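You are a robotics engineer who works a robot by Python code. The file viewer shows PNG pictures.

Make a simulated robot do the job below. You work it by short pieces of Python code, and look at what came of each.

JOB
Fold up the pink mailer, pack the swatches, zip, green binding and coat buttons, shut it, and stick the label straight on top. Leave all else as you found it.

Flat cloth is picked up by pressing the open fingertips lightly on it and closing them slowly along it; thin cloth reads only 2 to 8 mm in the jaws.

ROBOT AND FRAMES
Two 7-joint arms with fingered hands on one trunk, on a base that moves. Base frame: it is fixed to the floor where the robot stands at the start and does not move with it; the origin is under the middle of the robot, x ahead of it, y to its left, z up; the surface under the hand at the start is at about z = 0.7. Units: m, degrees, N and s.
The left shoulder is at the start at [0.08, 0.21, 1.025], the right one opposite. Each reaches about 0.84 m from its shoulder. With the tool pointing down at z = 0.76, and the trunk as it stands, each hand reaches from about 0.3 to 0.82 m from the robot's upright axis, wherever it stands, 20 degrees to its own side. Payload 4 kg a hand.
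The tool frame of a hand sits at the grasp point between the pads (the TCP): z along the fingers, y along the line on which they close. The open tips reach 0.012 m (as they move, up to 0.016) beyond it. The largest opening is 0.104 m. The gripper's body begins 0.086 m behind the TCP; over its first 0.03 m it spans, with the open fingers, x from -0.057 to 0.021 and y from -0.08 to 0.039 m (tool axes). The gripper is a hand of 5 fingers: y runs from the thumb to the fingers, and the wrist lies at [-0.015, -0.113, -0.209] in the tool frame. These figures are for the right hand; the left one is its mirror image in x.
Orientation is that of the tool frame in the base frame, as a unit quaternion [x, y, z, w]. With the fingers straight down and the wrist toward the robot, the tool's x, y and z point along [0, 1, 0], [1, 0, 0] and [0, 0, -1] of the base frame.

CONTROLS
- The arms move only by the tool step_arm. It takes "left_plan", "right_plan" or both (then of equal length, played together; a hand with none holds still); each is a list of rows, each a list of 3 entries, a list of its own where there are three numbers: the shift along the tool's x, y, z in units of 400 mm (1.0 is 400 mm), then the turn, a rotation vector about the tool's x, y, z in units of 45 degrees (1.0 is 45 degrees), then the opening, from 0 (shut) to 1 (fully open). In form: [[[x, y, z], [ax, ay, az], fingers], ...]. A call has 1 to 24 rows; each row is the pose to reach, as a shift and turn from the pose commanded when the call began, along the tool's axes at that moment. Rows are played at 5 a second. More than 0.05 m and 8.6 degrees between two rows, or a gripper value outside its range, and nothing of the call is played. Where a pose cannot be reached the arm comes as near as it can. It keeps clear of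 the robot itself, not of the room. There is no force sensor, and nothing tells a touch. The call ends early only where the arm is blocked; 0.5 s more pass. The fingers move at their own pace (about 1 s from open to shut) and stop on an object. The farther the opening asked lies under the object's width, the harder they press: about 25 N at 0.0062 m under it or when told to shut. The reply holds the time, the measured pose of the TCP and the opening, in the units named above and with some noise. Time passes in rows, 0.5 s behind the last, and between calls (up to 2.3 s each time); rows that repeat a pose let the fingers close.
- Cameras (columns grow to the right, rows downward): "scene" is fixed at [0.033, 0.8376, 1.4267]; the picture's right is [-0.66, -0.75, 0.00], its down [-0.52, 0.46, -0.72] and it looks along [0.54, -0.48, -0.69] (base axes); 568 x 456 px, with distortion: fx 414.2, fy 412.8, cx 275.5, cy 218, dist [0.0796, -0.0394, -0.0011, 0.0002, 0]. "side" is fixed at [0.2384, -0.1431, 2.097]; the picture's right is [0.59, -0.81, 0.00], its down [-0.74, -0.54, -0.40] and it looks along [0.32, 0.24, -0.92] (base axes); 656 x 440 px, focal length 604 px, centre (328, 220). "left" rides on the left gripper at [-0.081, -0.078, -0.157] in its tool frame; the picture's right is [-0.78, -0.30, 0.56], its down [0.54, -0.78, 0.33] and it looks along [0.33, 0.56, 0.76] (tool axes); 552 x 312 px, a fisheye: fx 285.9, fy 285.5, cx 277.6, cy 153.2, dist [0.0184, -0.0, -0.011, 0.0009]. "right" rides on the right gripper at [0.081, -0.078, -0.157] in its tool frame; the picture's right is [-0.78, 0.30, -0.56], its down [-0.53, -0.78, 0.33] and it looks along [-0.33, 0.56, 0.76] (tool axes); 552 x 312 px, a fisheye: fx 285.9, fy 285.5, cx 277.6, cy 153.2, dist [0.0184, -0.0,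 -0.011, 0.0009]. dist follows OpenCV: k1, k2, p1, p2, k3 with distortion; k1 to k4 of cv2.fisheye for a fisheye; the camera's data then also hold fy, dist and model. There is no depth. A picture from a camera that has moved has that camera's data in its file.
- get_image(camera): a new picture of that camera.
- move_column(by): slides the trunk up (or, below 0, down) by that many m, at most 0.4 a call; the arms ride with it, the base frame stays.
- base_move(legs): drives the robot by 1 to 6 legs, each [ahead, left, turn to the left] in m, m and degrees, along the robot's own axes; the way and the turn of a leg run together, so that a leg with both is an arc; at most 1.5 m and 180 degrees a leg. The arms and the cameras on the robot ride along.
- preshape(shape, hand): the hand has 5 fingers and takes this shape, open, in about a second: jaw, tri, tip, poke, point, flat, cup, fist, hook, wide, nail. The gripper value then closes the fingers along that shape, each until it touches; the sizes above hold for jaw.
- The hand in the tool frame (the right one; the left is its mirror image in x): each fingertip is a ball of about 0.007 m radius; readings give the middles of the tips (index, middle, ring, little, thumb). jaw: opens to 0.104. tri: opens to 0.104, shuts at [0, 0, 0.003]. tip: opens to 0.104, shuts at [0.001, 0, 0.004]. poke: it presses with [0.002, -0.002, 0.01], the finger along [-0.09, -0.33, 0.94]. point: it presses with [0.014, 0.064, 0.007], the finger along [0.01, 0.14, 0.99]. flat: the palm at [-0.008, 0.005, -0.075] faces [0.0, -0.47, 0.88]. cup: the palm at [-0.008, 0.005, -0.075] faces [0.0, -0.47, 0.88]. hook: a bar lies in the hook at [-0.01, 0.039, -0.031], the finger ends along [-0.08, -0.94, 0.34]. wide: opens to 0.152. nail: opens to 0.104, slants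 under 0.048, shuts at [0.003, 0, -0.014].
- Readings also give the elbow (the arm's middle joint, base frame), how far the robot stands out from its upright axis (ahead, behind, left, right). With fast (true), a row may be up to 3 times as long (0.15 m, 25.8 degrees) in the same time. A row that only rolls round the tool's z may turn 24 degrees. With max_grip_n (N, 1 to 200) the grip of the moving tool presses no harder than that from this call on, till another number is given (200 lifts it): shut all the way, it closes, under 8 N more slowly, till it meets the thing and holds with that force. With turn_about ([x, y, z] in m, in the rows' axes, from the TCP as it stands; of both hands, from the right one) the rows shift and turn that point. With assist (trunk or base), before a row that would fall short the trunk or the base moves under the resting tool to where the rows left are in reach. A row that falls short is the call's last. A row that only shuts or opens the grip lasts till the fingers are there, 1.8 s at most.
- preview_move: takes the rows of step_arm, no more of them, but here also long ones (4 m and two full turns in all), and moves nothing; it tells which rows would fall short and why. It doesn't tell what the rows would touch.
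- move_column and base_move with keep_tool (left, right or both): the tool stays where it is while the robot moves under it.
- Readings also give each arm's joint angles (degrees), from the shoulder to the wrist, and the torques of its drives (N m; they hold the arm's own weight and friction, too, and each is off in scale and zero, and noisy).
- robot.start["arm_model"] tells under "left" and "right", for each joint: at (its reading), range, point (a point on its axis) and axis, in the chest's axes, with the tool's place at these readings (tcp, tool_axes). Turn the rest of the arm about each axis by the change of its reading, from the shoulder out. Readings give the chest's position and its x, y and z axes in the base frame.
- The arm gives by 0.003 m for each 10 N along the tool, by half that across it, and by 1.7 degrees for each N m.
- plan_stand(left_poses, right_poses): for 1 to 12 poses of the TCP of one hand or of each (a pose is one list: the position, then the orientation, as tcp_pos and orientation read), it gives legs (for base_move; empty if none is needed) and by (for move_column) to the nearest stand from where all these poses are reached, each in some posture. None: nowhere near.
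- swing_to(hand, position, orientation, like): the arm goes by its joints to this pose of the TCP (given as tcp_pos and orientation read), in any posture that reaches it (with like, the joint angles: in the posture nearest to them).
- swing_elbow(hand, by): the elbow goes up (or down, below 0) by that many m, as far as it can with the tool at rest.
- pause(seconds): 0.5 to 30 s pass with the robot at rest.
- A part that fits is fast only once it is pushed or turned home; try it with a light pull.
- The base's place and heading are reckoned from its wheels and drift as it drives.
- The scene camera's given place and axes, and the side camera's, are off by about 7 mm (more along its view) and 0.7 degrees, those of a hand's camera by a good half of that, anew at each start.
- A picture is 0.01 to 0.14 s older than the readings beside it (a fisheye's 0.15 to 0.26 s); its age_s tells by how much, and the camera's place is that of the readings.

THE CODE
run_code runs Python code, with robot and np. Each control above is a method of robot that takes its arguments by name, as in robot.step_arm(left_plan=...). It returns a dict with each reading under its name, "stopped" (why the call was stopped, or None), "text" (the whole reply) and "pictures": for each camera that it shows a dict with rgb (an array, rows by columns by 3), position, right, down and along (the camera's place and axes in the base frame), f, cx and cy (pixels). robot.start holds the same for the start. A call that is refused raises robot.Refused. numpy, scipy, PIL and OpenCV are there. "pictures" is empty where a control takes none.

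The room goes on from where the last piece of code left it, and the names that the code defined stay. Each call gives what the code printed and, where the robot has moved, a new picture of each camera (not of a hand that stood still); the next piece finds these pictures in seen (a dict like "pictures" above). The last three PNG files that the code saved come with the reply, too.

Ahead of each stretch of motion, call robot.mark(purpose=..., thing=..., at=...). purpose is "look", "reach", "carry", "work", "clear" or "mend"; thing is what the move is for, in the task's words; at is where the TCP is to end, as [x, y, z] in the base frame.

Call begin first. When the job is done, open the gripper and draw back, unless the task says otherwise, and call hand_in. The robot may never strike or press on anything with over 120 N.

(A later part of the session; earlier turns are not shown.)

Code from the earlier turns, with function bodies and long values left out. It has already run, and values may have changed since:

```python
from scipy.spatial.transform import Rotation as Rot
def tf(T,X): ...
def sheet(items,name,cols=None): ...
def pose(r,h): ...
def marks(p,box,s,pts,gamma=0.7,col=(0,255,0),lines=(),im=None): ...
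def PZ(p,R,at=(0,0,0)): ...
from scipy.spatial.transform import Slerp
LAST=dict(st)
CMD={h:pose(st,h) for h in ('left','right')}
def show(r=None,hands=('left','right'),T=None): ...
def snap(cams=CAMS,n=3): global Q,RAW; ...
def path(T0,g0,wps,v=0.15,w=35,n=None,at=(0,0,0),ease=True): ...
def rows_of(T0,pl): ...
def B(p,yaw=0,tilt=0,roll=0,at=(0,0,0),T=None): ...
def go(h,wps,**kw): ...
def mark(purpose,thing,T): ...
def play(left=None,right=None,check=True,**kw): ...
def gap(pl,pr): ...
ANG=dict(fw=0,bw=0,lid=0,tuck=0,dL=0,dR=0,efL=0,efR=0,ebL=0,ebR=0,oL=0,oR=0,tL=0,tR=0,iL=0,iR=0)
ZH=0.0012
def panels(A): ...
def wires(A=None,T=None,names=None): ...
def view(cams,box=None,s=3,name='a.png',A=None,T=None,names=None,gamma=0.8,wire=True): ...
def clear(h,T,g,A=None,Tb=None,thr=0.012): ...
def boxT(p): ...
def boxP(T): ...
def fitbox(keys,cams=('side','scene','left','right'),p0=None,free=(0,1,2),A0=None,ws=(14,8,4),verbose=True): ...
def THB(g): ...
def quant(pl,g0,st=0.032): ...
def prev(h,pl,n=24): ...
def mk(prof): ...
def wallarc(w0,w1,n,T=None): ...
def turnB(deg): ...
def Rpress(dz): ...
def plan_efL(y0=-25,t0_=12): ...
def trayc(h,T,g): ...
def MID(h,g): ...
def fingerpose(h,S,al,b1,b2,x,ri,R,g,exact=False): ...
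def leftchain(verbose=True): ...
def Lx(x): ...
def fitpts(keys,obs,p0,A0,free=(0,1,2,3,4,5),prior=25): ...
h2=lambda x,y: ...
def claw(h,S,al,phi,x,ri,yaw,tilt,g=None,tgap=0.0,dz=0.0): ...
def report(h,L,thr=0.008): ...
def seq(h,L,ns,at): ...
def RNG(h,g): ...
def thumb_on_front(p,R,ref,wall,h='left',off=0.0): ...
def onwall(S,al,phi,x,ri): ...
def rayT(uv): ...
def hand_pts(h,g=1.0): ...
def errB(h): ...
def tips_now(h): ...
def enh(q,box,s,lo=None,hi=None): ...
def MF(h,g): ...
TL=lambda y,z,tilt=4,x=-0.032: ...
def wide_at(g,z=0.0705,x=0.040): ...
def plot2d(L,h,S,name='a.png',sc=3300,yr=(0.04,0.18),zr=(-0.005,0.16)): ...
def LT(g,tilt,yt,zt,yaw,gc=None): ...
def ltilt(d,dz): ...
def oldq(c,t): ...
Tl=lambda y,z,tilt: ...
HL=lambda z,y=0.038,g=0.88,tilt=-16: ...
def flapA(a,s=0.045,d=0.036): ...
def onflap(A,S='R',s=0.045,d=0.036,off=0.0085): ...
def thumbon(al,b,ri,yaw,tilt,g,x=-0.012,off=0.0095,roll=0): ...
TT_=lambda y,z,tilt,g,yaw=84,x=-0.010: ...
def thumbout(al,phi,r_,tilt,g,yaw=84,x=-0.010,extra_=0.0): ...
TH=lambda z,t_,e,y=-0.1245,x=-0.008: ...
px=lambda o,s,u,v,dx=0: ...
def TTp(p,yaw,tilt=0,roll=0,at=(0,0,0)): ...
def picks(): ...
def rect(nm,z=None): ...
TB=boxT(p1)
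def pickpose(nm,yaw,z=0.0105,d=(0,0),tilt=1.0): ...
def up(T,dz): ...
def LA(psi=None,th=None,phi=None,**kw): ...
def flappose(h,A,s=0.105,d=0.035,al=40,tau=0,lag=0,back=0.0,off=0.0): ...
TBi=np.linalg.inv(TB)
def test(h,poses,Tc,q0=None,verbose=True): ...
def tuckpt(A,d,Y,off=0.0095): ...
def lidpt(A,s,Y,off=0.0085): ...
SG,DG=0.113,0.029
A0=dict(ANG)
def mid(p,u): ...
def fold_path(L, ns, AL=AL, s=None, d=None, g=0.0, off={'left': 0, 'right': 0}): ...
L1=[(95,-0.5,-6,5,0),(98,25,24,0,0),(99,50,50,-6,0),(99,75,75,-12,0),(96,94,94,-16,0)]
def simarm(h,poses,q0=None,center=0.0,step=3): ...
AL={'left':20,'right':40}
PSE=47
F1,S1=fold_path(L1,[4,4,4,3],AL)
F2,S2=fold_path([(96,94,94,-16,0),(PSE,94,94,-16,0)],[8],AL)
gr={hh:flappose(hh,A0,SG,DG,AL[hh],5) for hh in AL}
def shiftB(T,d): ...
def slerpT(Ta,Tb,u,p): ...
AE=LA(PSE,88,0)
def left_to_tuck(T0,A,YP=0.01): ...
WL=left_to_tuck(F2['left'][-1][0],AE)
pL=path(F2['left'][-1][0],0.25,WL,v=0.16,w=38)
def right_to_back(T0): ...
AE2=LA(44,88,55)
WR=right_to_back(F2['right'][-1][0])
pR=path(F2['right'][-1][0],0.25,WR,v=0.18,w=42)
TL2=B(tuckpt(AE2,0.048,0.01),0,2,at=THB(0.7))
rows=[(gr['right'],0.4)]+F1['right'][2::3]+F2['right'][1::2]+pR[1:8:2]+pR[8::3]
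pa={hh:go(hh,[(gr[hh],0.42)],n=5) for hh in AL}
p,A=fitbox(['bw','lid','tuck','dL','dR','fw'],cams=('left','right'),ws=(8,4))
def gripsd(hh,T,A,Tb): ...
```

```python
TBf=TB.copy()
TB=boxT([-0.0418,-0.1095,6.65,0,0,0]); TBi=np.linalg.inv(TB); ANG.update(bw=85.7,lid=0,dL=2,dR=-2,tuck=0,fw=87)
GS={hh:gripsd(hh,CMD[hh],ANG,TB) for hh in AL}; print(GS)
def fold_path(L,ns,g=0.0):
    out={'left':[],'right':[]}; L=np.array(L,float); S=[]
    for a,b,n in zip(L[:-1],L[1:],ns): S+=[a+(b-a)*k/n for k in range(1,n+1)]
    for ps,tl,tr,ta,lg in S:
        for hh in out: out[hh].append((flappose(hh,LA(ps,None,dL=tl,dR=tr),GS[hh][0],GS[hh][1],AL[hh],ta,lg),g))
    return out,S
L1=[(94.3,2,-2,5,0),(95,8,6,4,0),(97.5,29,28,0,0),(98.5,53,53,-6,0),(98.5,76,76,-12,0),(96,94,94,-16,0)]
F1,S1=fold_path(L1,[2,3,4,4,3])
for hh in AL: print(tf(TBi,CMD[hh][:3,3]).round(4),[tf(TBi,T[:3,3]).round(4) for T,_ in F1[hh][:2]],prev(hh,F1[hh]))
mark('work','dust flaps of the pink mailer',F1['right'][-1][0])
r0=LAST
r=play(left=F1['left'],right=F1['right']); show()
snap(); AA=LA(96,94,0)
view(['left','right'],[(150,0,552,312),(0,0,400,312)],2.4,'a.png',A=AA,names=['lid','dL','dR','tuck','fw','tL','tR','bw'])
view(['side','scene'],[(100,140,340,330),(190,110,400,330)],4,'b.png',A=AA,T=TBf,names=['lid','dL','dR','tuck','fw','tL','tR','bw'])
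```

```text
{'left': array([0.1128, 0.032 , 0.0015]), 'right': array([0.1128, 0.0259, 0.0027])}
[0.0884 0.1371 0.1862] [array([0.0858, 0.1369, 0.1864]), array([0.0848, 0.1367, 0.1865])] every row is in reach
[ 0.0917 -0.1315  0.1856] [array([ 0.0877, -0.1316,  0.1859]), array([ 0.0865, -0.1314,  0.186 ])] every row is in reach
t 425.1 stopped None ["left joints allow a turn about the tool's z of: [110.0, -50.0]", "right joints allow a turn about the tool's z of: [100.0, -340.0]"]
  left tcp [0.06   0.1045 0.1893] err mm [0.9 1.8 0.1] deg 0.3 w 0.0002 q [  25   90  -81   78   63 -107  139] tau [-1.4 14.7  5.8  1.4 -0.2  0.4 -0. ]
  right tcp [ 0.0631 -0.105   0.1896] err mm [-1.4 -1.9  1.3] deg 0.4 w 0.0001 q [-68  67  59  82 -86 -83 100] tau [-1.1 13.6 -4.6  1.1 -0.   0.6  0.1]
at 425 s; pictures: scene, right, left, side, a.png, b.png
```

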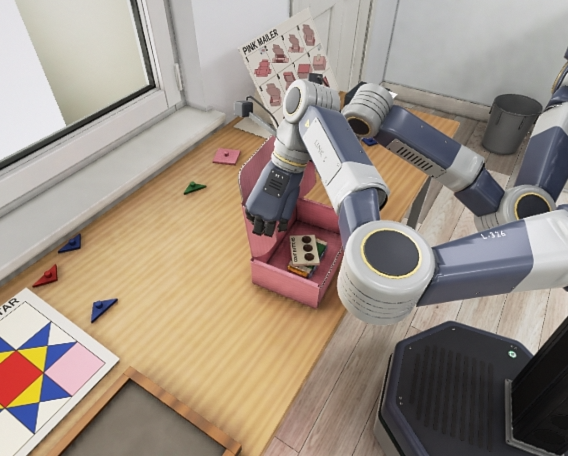

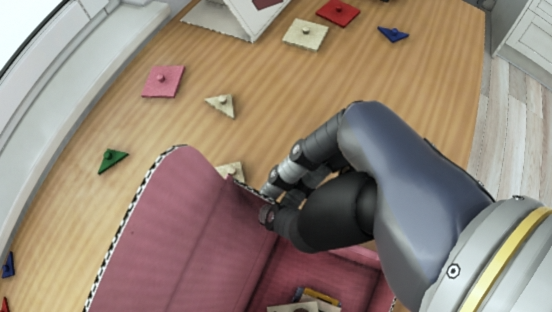

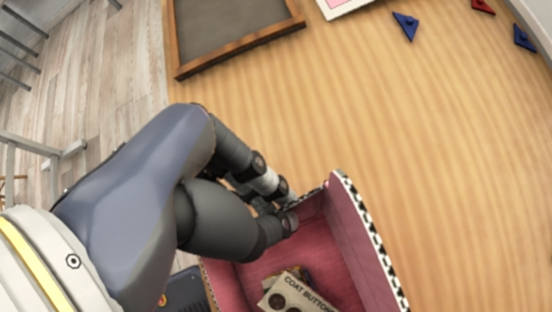

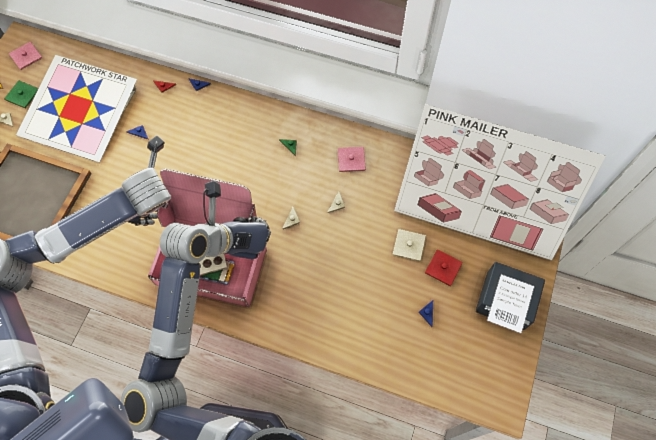

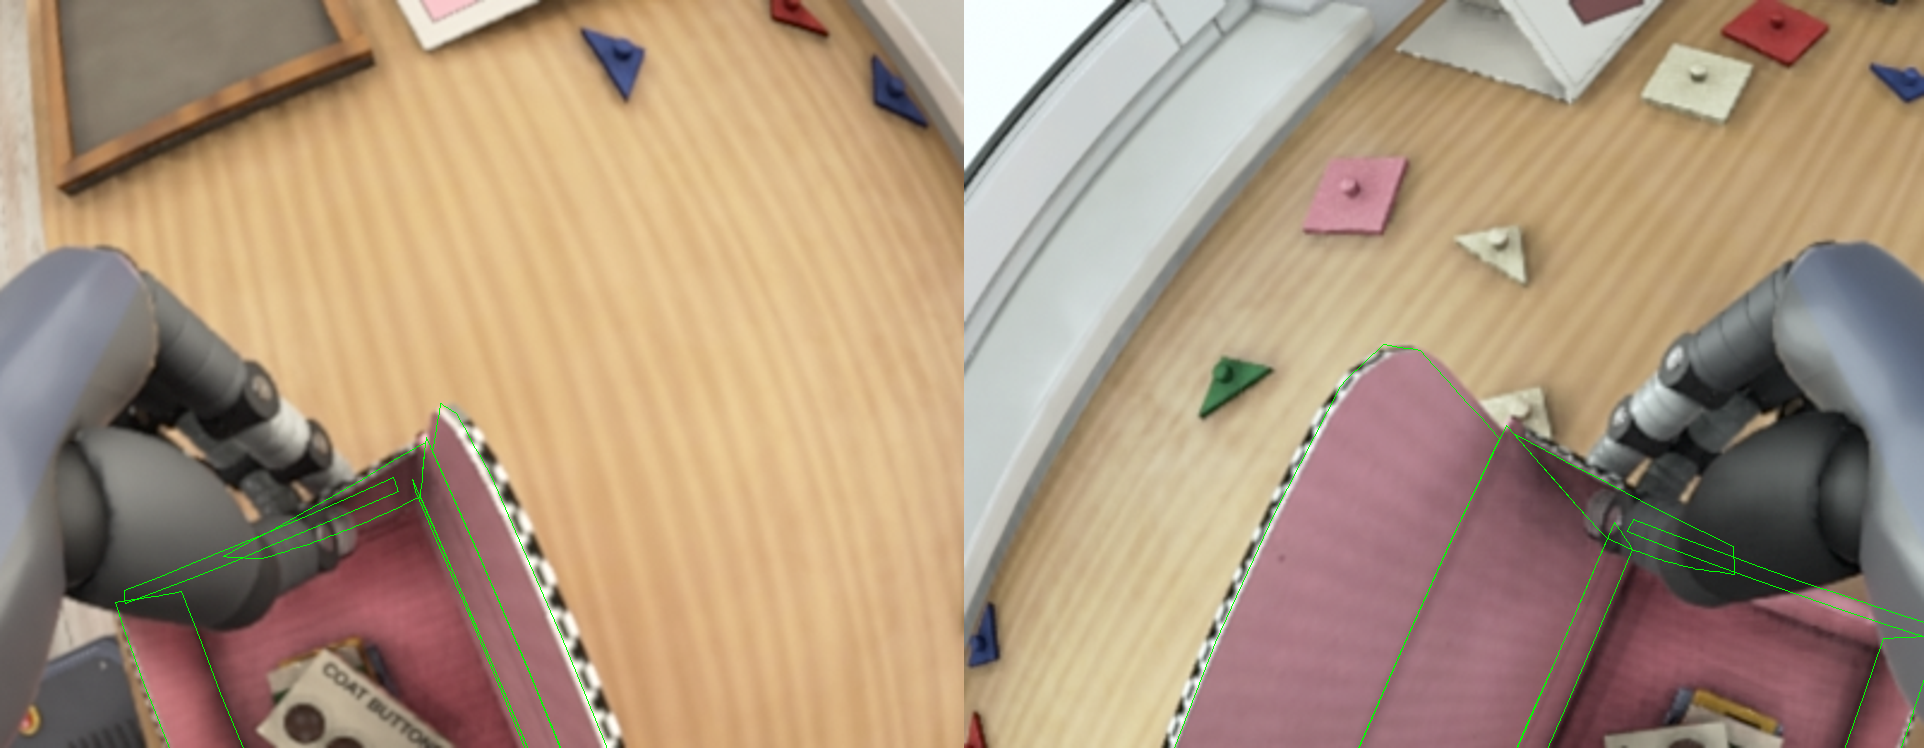

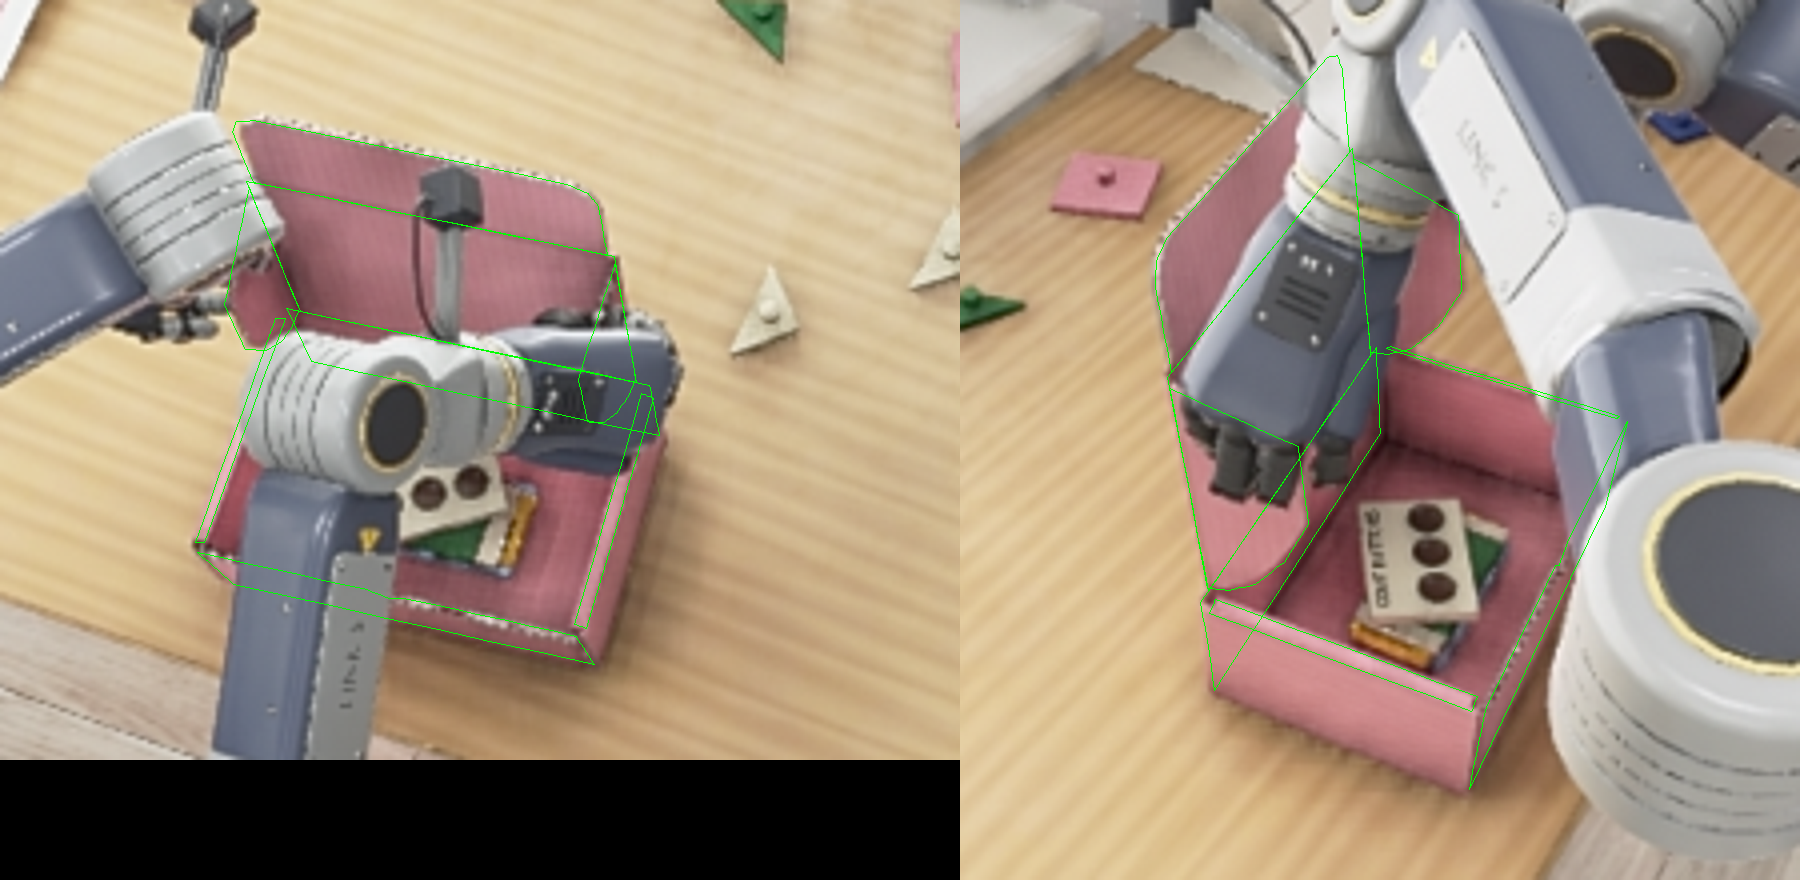

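```python
p_,A_=fitbox(['bw','lid','dL','dR'],cams=('side','scene'),p0=boxP(TBf),A0=AA,ws=(5,3))
sheet([marks(Q['scene'],(230,200,330,300),9,[],0.8),marks(Q['scene'],(270,140,340,240),9,[],0.8)],'a.png')
sheet([marks(Q['side'],(130,190,210,270),10,[],0.8,lines=wires(AA,TBf,['dL','tL'])),marks(Q['right'],(180,130,330,260),6,[],0.8,lines=wires(AA,TB,['dR']))],'b.png')
```

```text
pose [-0.0451 -0.1072  6.5256  0.      0.      0.    ] {'bw': (86.3, 9), 'lid': (-3.6, 23), 'dL': (96.3, 23), 'dR': (88.7, 21)} n {'side': 178, 'scene': 193} med 0.63
at 425 s; pictures: a.png, b.png
```

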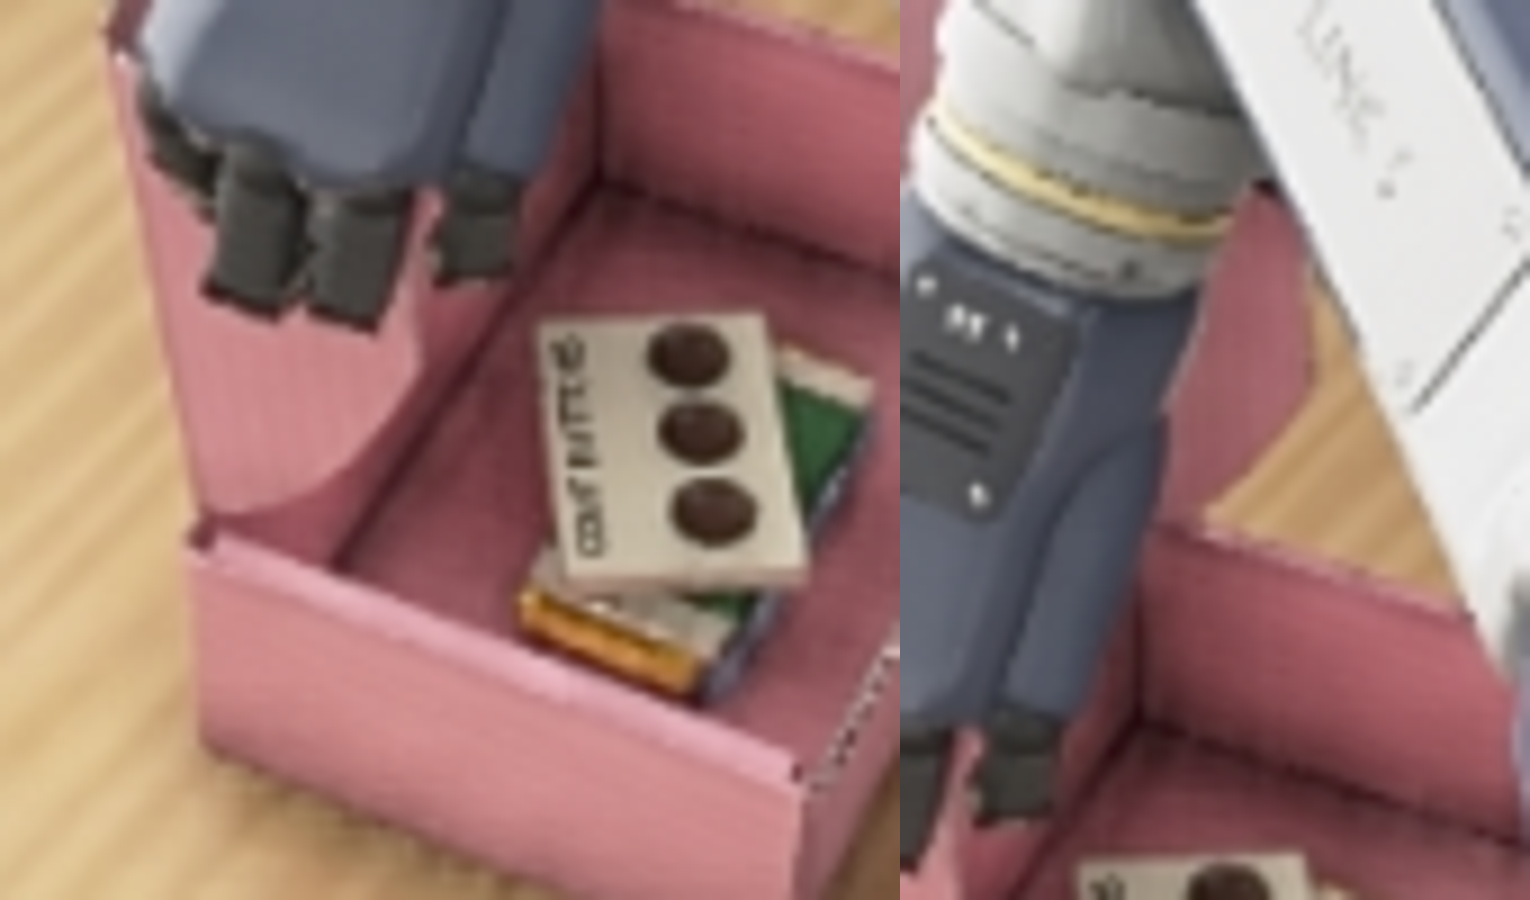

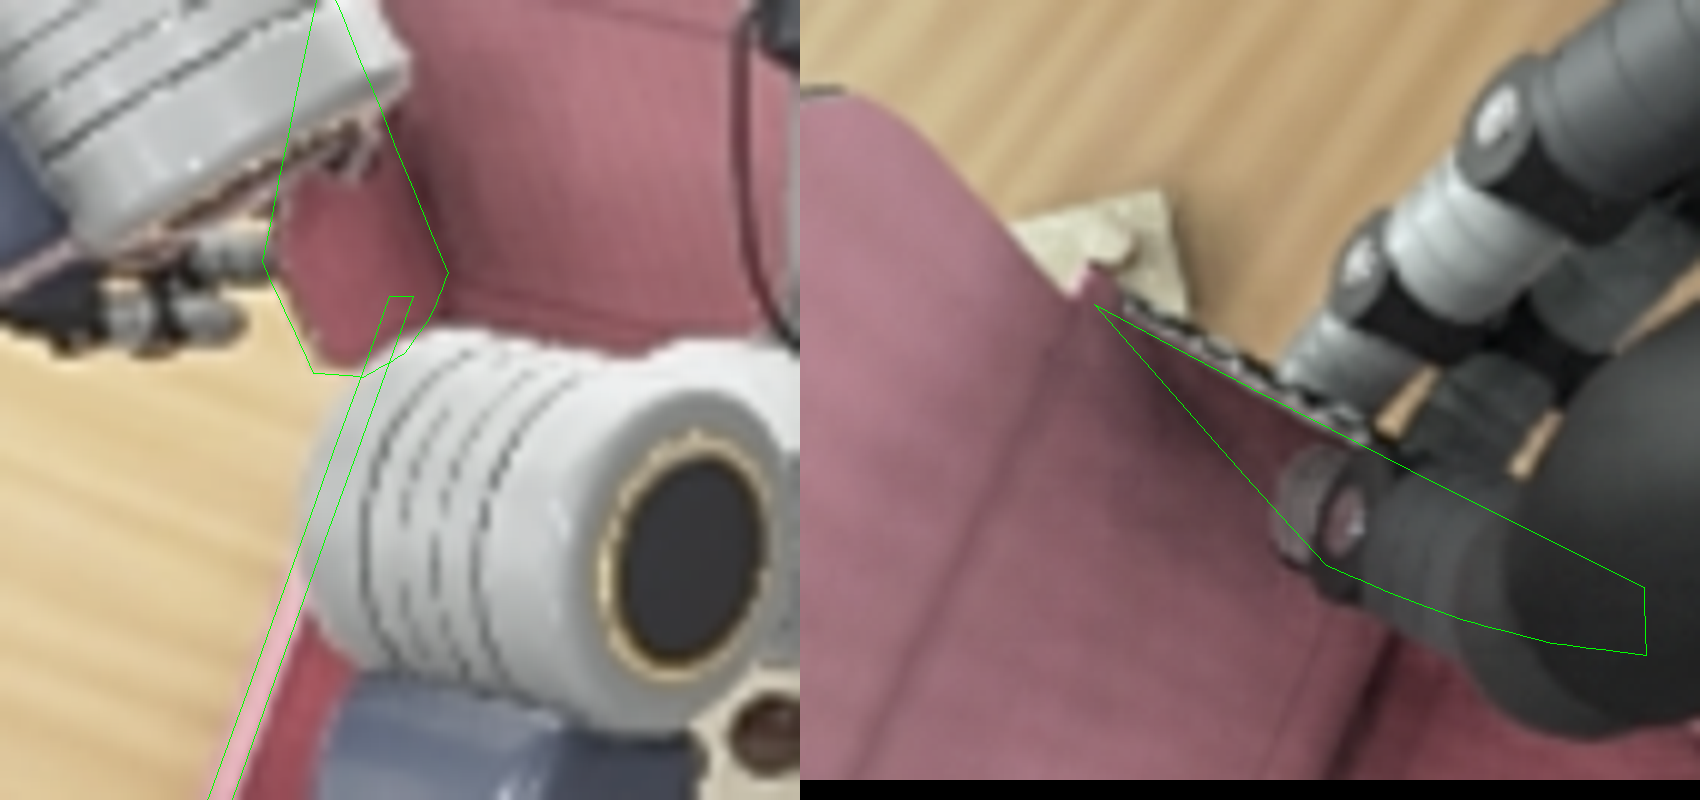

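```python
F2,S2=fold_path([(96,94,94,-16,0),(93,95,98,-16,0),(86,95,98,-16,0),(54,95,98,-16,0),(49,94,96,-16,0),(47,93,95,-16,0)],[1,2,6,1,1])
print(gap(F2['left'],F2['right']), robot.preview_move(**{hh+'_plan':rows_of(CMD[hh],F2[hh]) for hh in AL})['text'].split('\n')[0])
mark('work','lid of the pink mailer',F2['right'][-1][0])
r=play(left=F2['left'],right=F2['right']); show()
snap(); AA=LA(47,92,0)
view(['left','right'],[(150,60,552,312),(0,60,400,312)],2.4,'a.png',A=AA,names=['lid','dL','dR','tuck','fw','tL','tR','bw'])
view(['side','scene'],[(100,140,340,330),(190,130,400,330)],4,'b.png',A=AA,T=TBf,names=['lid','dL','dR','tuck','fw','tL','tR','bw'])
```

```text
(np.float64(-0.002), 0, 14, 14) every row is in reach
t 427.7 stopped None ["left joints allow a turn about the tool's z of: [160.0, -90.0]", "right joints allow a turn about the tool's z of: [210.0, -220.0]"]
  left tcp [-0.0231  0.1033  0.1345] err mm [-0.6  0.1  1.1] deg 0.1 w 0.0002 q [  53   56 -112  121  -14  -95  172] tau [-1.8  7.1  3.1  4.5 -1.1  0.7 -0. ]
  right tcp [-0.0208 -0.1038  0.1401] err mm [-2.6 -1.2  3.2] deg 0.4 w 0.0001 q [-93  12  45  94 -88 -78 167] tau [-1.5  5.  -1.5  4.7 -0.7  0.8 -0.1]
at 428 s; pictures: scene, right, left, side, a.png, b.png
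```

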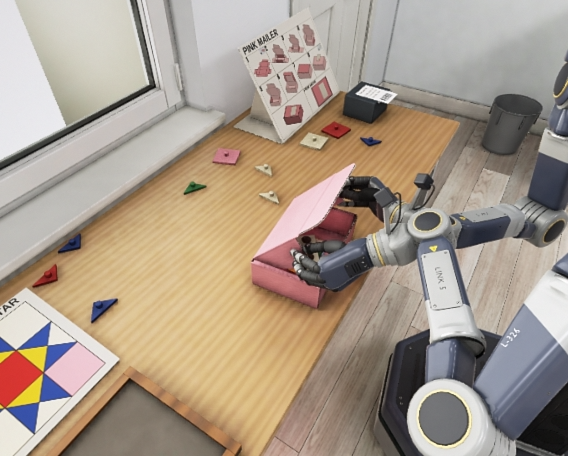

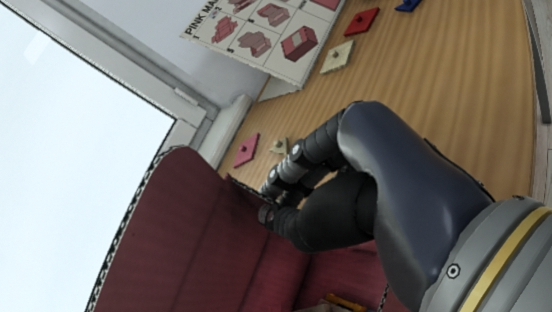

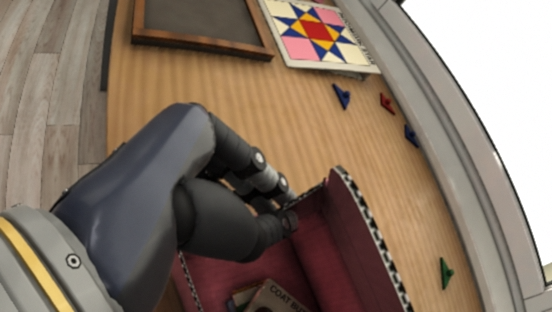

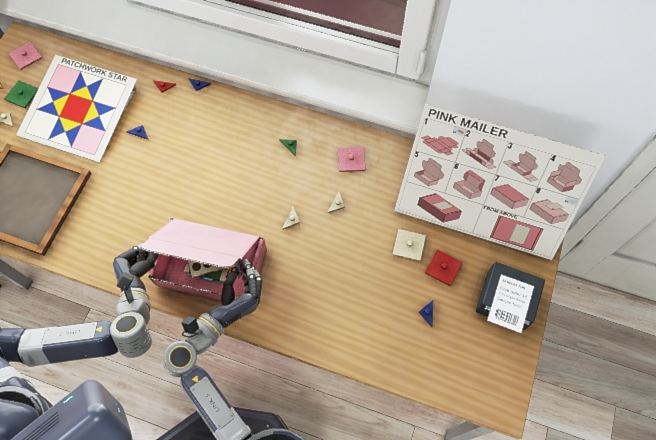

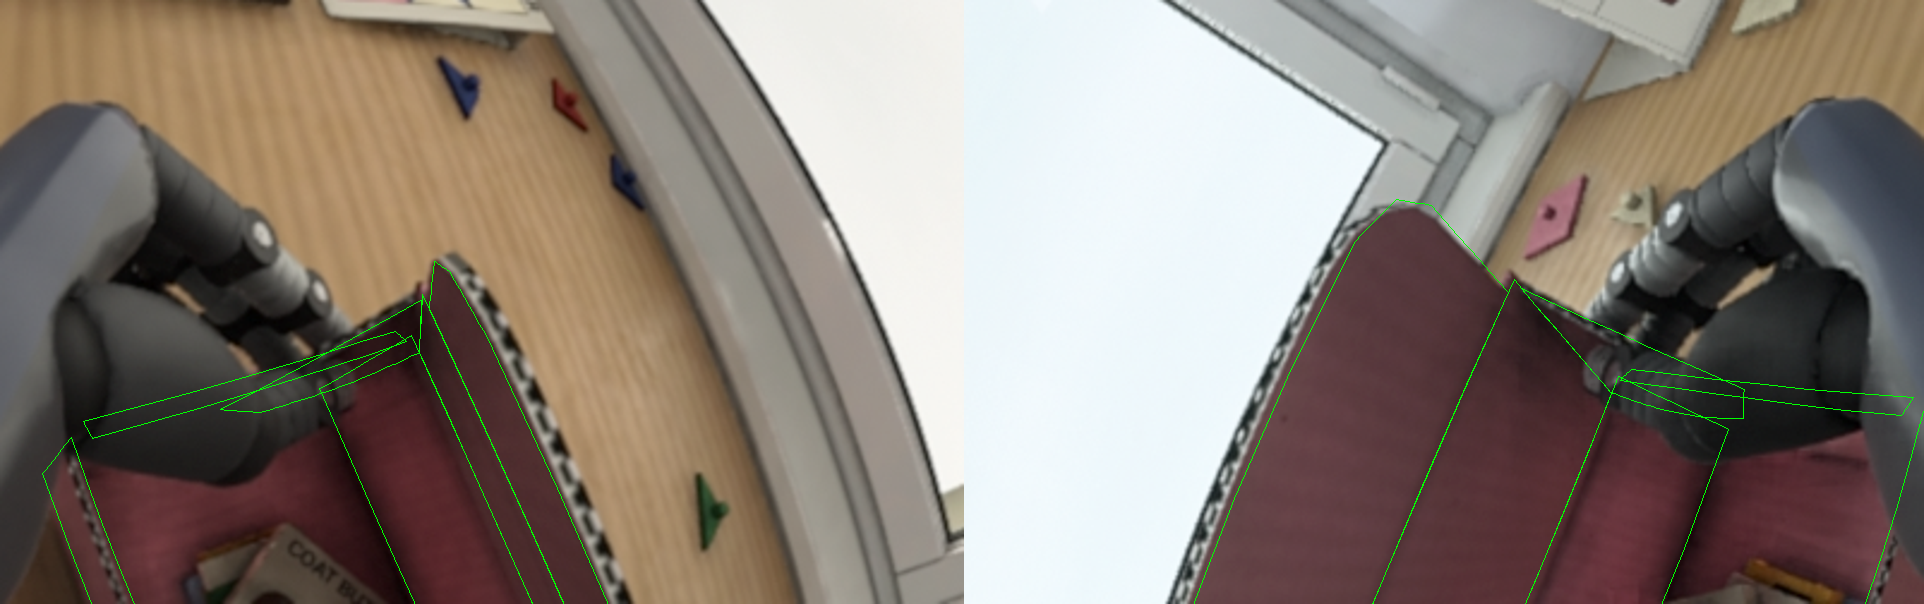

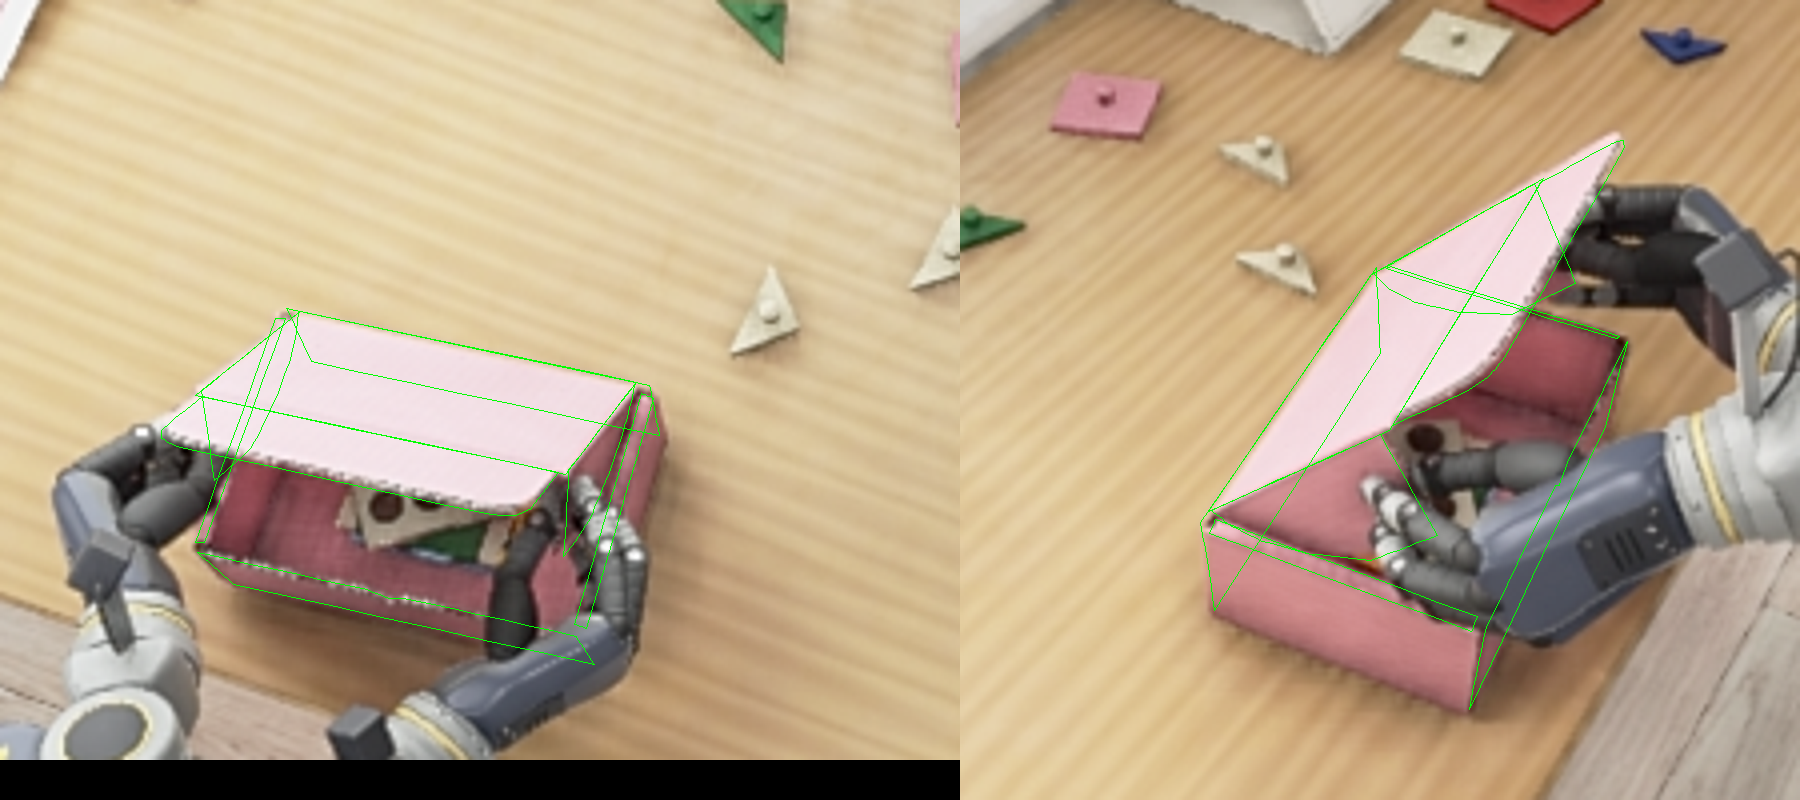

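```python
p_,A_=fitbox(['bw','lid','tuck'],cams=('side','scene'),p0=boxP(TBf),A0=AA,ws=(5,3)); print('psi',180-A_['bw']-A_['lid'])
snap(n=6)
sheet([enh(Q['scene'],(240,230,330,310),10),enh(Q['side'],(220,225,285,305),10)],'a.png')
for hh in AL: print(hh,errB(hh).round(1))
```

```text
pose [-0.0442 -0.1069  6.6854  0.      0.      0.    ] {'bw': (87.3, 68), 'lid': (44.0, 80), 'tuck': (1.6, 17)} n {'side': 195, 'scene': 233} med 0.68
psi 48.70586427151143
left [-0.6  0.1  1.1]
right [-2.6 -1.2  3.2]
at 428 s; pictures: a.png
```

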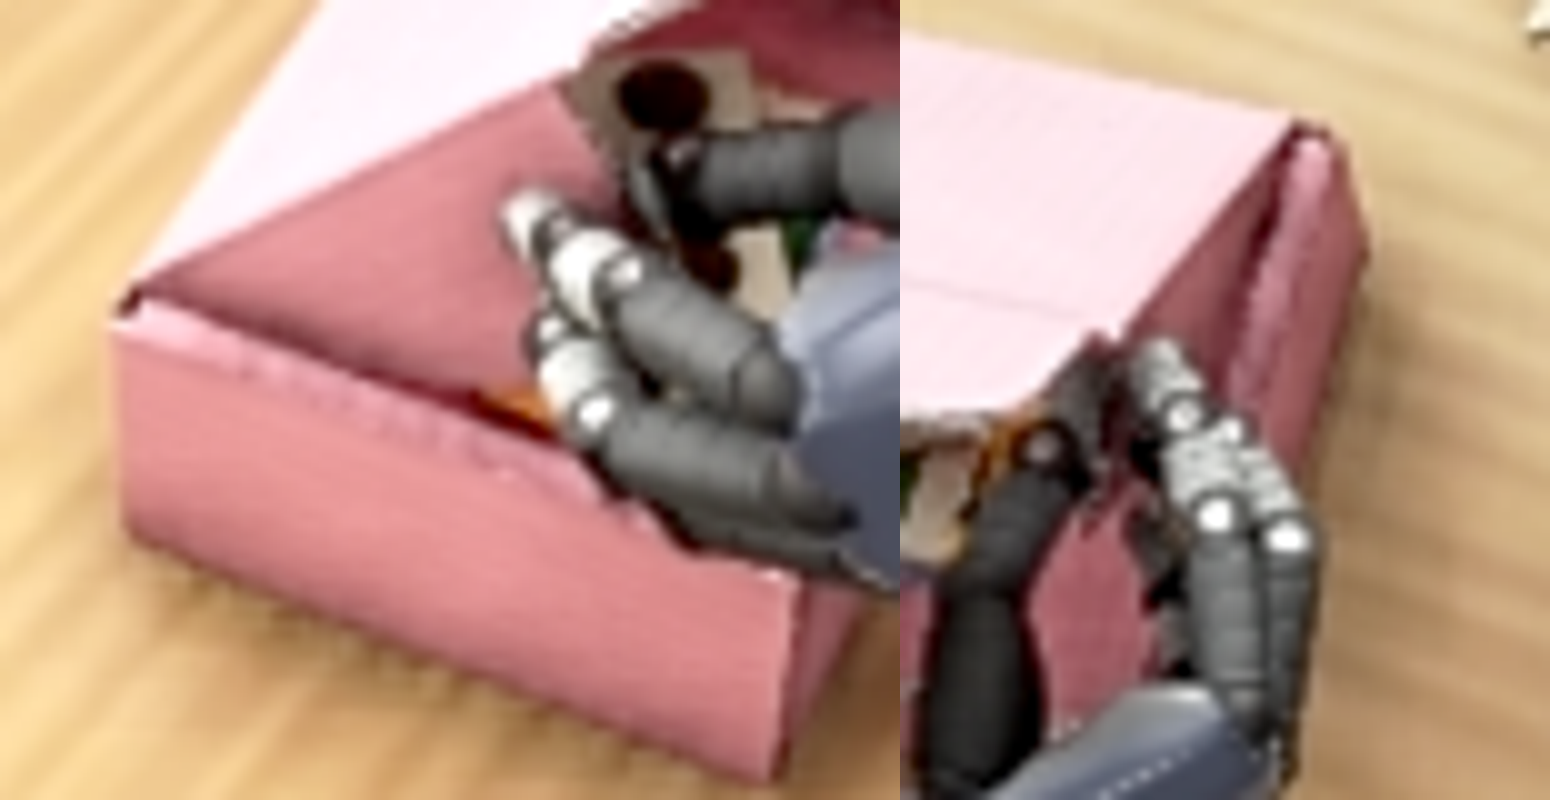

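```python
ANG.update(bw=87.0); ANG.update(LA(48.7,92,1))
def swingT(hh,T,dpsi,rot=0.0,A=None):
    A=A or ANG; Hh=tf(TB,panels(A)['lid'][1][[0,3]].mean(0)); ax=-TB[:3,1]
    R=Rot.from_rotvec(ax*np.radians(dpsi)).as_matrix(); T2=T.copy(); T2[:3,3]=Hh+R@(T[:3,3]-Hh); T2[:3,:3]=Rot.from_rotvec(ax*np.radians(dpsi*rot)).as_matrix()@T[:3,:3]; return T2
TL1=swingT('left',CMD['left'],3.5); TR1=swingT('right',CMD['right'],3.5)
print(tf(TBi,TL1[:3,3]).round(4),tf(TBi,TR1[:3,3]).round(4))
AE=LA(45.2,88,1)
print(clear('left',shiftB(TL1,[0,0,0.001]),0.25,AE,TB,0.015),clear('right',shiftB(TR1,[-0.002,0,0.002]),0.03,AE,TB,0.015))
def left_to_tuck(T0,A,YP=0.0):
    Tb1=T0.copy(); Tb1[:3,3]-=T0[:3,2]*0.03; Tb1=shiftB(Tb1,[0,0.003,0])
    Tt=B(tuckpt(A,0.05,YP,0.0095+0.014),0,10,at=THB(0.8)); p1=tf(TBi,Tb1[:3,3]); pt=tf(TBi,Tt[:3,3])
    return [(slerpT(T0,Tt,0.02,p1),0.25),(slerpT(T0,Tt,0.22,p1+[-0.010,0.05,0.025]),0.3),(slerpT(T0,Tt,0.55,[-0.045,0.155,0.23]),0.5),(slerpT(T0,Tt,0.88,pt+[-0.003,0.07,0.018]),0.75),(Tt,0.8)]
WL=left_to_tuck(TL1,AE); pL=quant(path(TL1,0.25,WL,v=0.15,w=38),0.25)
print(len(pL),gap(pL,[(TR1,0)]),prev('left',[(TL1,0),(TL1,0.25)]+pL),prev('right',[(TR1,0)]))
for T,gg in pL: print(tf(TBi,T[:3,3]).round(3),round(gg,2),clear('left',T,gg,AE,TB,0.018),gap([(T,gg)],[(TR1,0)])[0])
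```

```text
[-0.0261  0.1032  0.1271] [-0.0221 -0.1026  0.1309]
{'dL': (6, '2'), 'oL': (14, '3'), 'tL': (14, '3'), 'iL': (14, '3')} {'lid': (14, '0'), 'dR': (-6, '2'), 'efR': (12, '3'), 'oR': (10, '3-9'), 'tR': (7, '3'), 'iR': (7, '3')}
18 (np.float64(0.021), 0, 14, 14) every row is in reach every row is in reach
[-0.045  0.111  0.136] 0.25 {'dL': (10, '4')} 0.021
[-0.056  0.117  0.143] 0.25 {'dL': (17, '4')} 0.037
[-0.061  0.133  0.15 ] 0.25 {} 0.062
[-0.062  0.153  0.157] 0.28 {} 0.09
[-0.062  0.164  0.165] 0.28 {} 0.113
[-0.061  0.164  0.177] 0.34 {} 0.129
[-0.058  0.162  0.192] 0.38 {} 0.147
[-0.054  0.16   0.209] 0.43 {} 0.158
[-0.049  0.157  0.224] 0.47 {} 0.162
[-0.042  0.153  0.233] 0.52 {} 0.163
[-0.032  0.14   0.241] 0.58 {} 0.159
[-0.02   0.121  0.247] 0.63 {'tuck': (14, '4')} 0.153
[-0.009  0.1    0.252] 0.68 {} 0.147
[-0.001  0.079  0.254] 0.73 {} 0.142
[0.004 0.061 0.254] 0.73 {} 0.137
[0.006 0.042 0.25 ] 0.8 {} 0.13
[0.006 0.021 0.244] 0.8 {} 0.122
[0.005 0.    0.237] 0.8 {'tuck': (14, '4')} 0.108
at 428 s; pictures: scene, side
```

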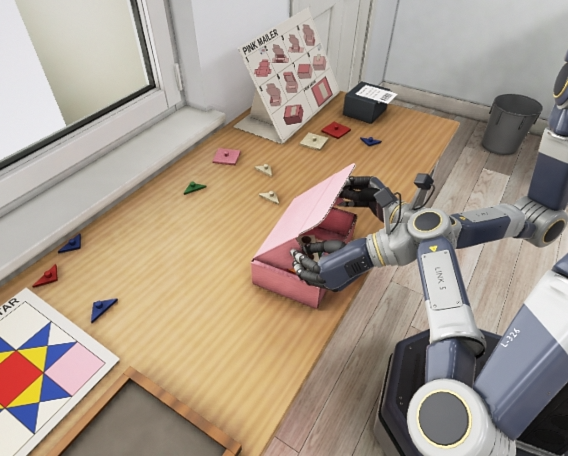

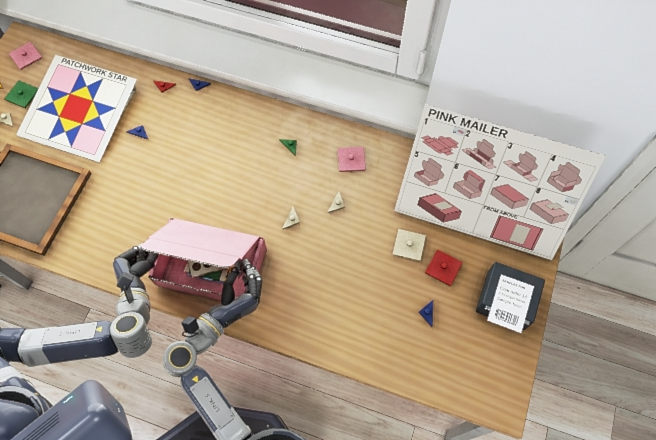

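```python
mark('work','lid of the pink mailer',TR1)
r=play(left=[(TL1,0.0),(TL1,0.0),(TL1,0.25)]+pL[:2],right=[(TR1,0.0)]); show()
snap(); 
p_,A_=fitbox(['bw','lid','tuck'],cams=('side','scene'),p0=boxP(TBf),A0=AE,ws=(7,3)); print('psi',180-A_['bw']-A_['lid'])
view(['side','scene'],[(100,180,300,330),(220,140,400,330)],4.5,'b.png',A=AE,T=TBf,names=['lid','dL','dR','tuck','fw','tL','tR'])
```

```text
t 430.1 stopped None ["left joints allow a turn about the tool's z of: [150.0, -80.0]", "right joints allow a turn about the tool's z of: [20.0, -220.0]"]
  left tcp [-0.0567  0.1181  0.1441] err mm [-0.6  0.7  0.9] deg 0.2 w 0.0257 q [  65   52 -117  129  -19  -92  163] tau [-0.8  7.4  3.6  4.6 -1.4  0.1 -0.1]
  right tcp [-0.0242 -0.1034  0.133 ] err mm [-2.2 -0.8  2.1] deg 0.3 w 0.0001 q [-94  11  45  93 -88 -78 168] tau [-0.9  5.  -0.6  4.2 -0.4  0.4 -0.2]
pose [-0.0441 -0.1053  6.6904  0.      0.      0.    ] {'bw': (87.3, 68), 'lid': (47.4, 82), 'tuck': (1.6, 19)} n {'side': 209, 'scene': 223} med 0.67
psi 45.28938704448032
at 430 s; pictures: scene, right, left, side, b.png
```

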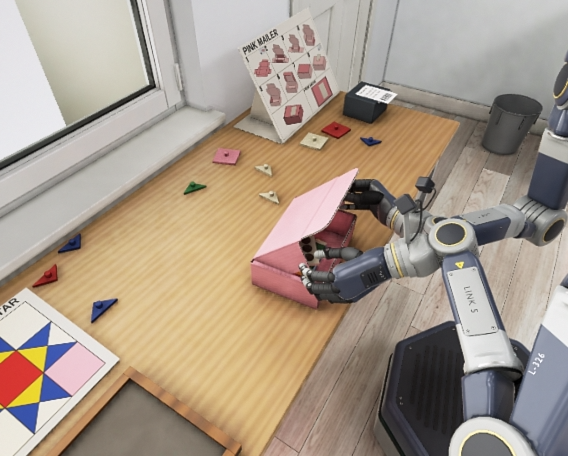

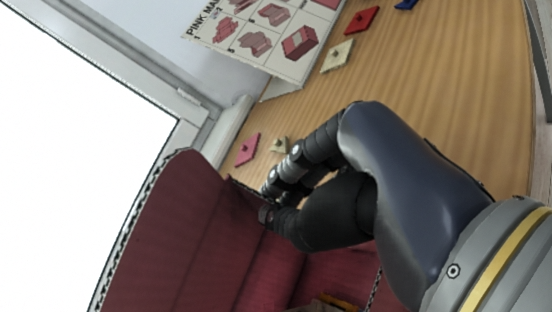

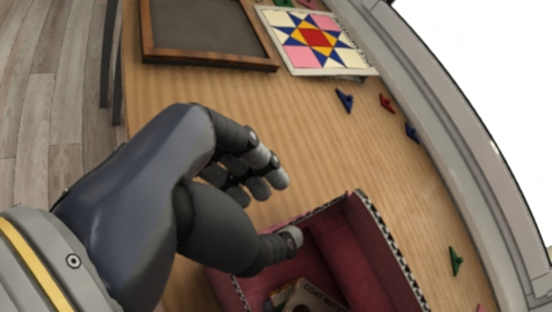

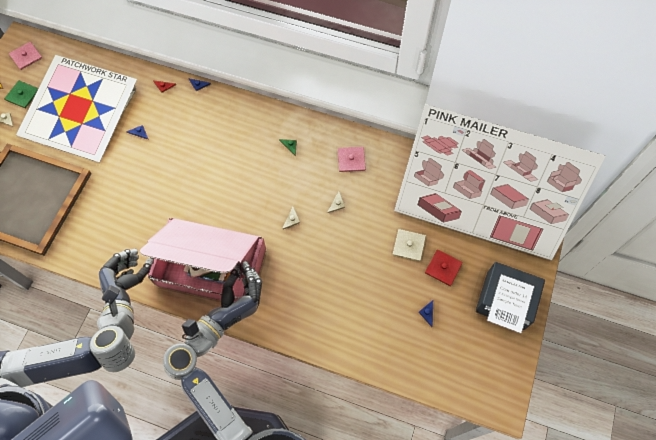

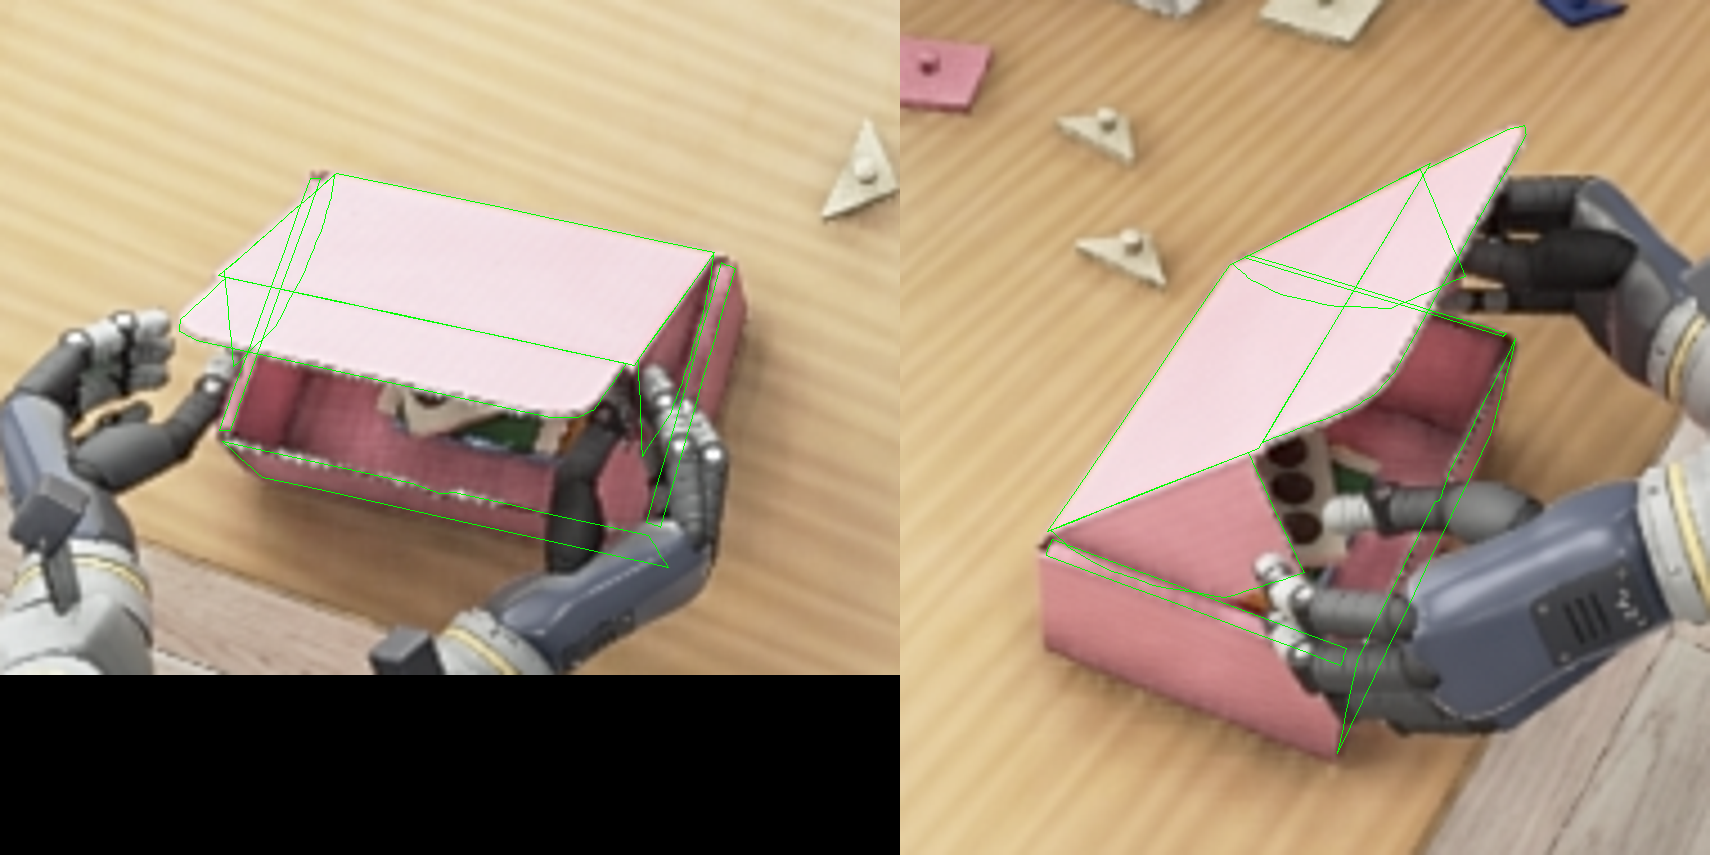

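```python
YP=-0.018
TB=shiftB(TB,[0,0.0015,0]); TBi=np.linalg.inv(TB); TBf=boxT([-0.0441,-0.1053,6.69,0,0,0]); ANG.update(AE)
WL=left_to_tuck(TL1,AE,YP)[1:]; WL[2]=(shiftB(WL[2][0],[0,0.008,0.003]),0.75)
pL=quant(go('left',WL,v=0.15,w=38),0.25)
print(len(pL),gap(pL,[(TR1,0)]),prev('left',pL),[c for c in (clear('left',T,gg,AE,TB,0.014) for T,gg in pL) if c])
mark('reach','tuck flap of the pink mailer',pL[-1][0])
r=play(left=pL); show()
snap()
view(['left','right'],[(150,60,552,312),(0,60,400,312)],2.4,'a.png',A=AE,names=['lid','dL','dR','tuck','fw','tL','tR'])
view(['side','scene'],[(100,180,300,330),(220,120,400,330)],4.5,'b.png',A=AE,T=TBf,names=['lid','dL','dR','tuck','fw','tL','tR'])
```

```text
17 (np.float64(0.062), 0, 14, 14) every row is in reach [{'tuck': (14, '4')}]
t 434.3 stopped None ["left joints allow a turn about the tool's z of: [210.0, -120.0]"]
  left tcp [ 0.0054 -0.0201  0.2382] err mm [ 0.2 -2.1  1.4] deg 0.2 w 0.0837 q [ 29 101 -87 107  55 -78  79] tau [ 0.1 11.   5.5 -0.4 -1.2  0.4 -0. ]
  right tcp [-0.0241 -0.1049  0.1325] err mm [-2.1 -0.8  1.6] deg 0.2 w 0.0001 q [-92  10  42  93 -87 -79 168] tau [-0.1  4.1 -0.   4.1 -0.4  0.3 -0.1]
at 434 s; pictures: scene, left, side, a.png, b.png
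```

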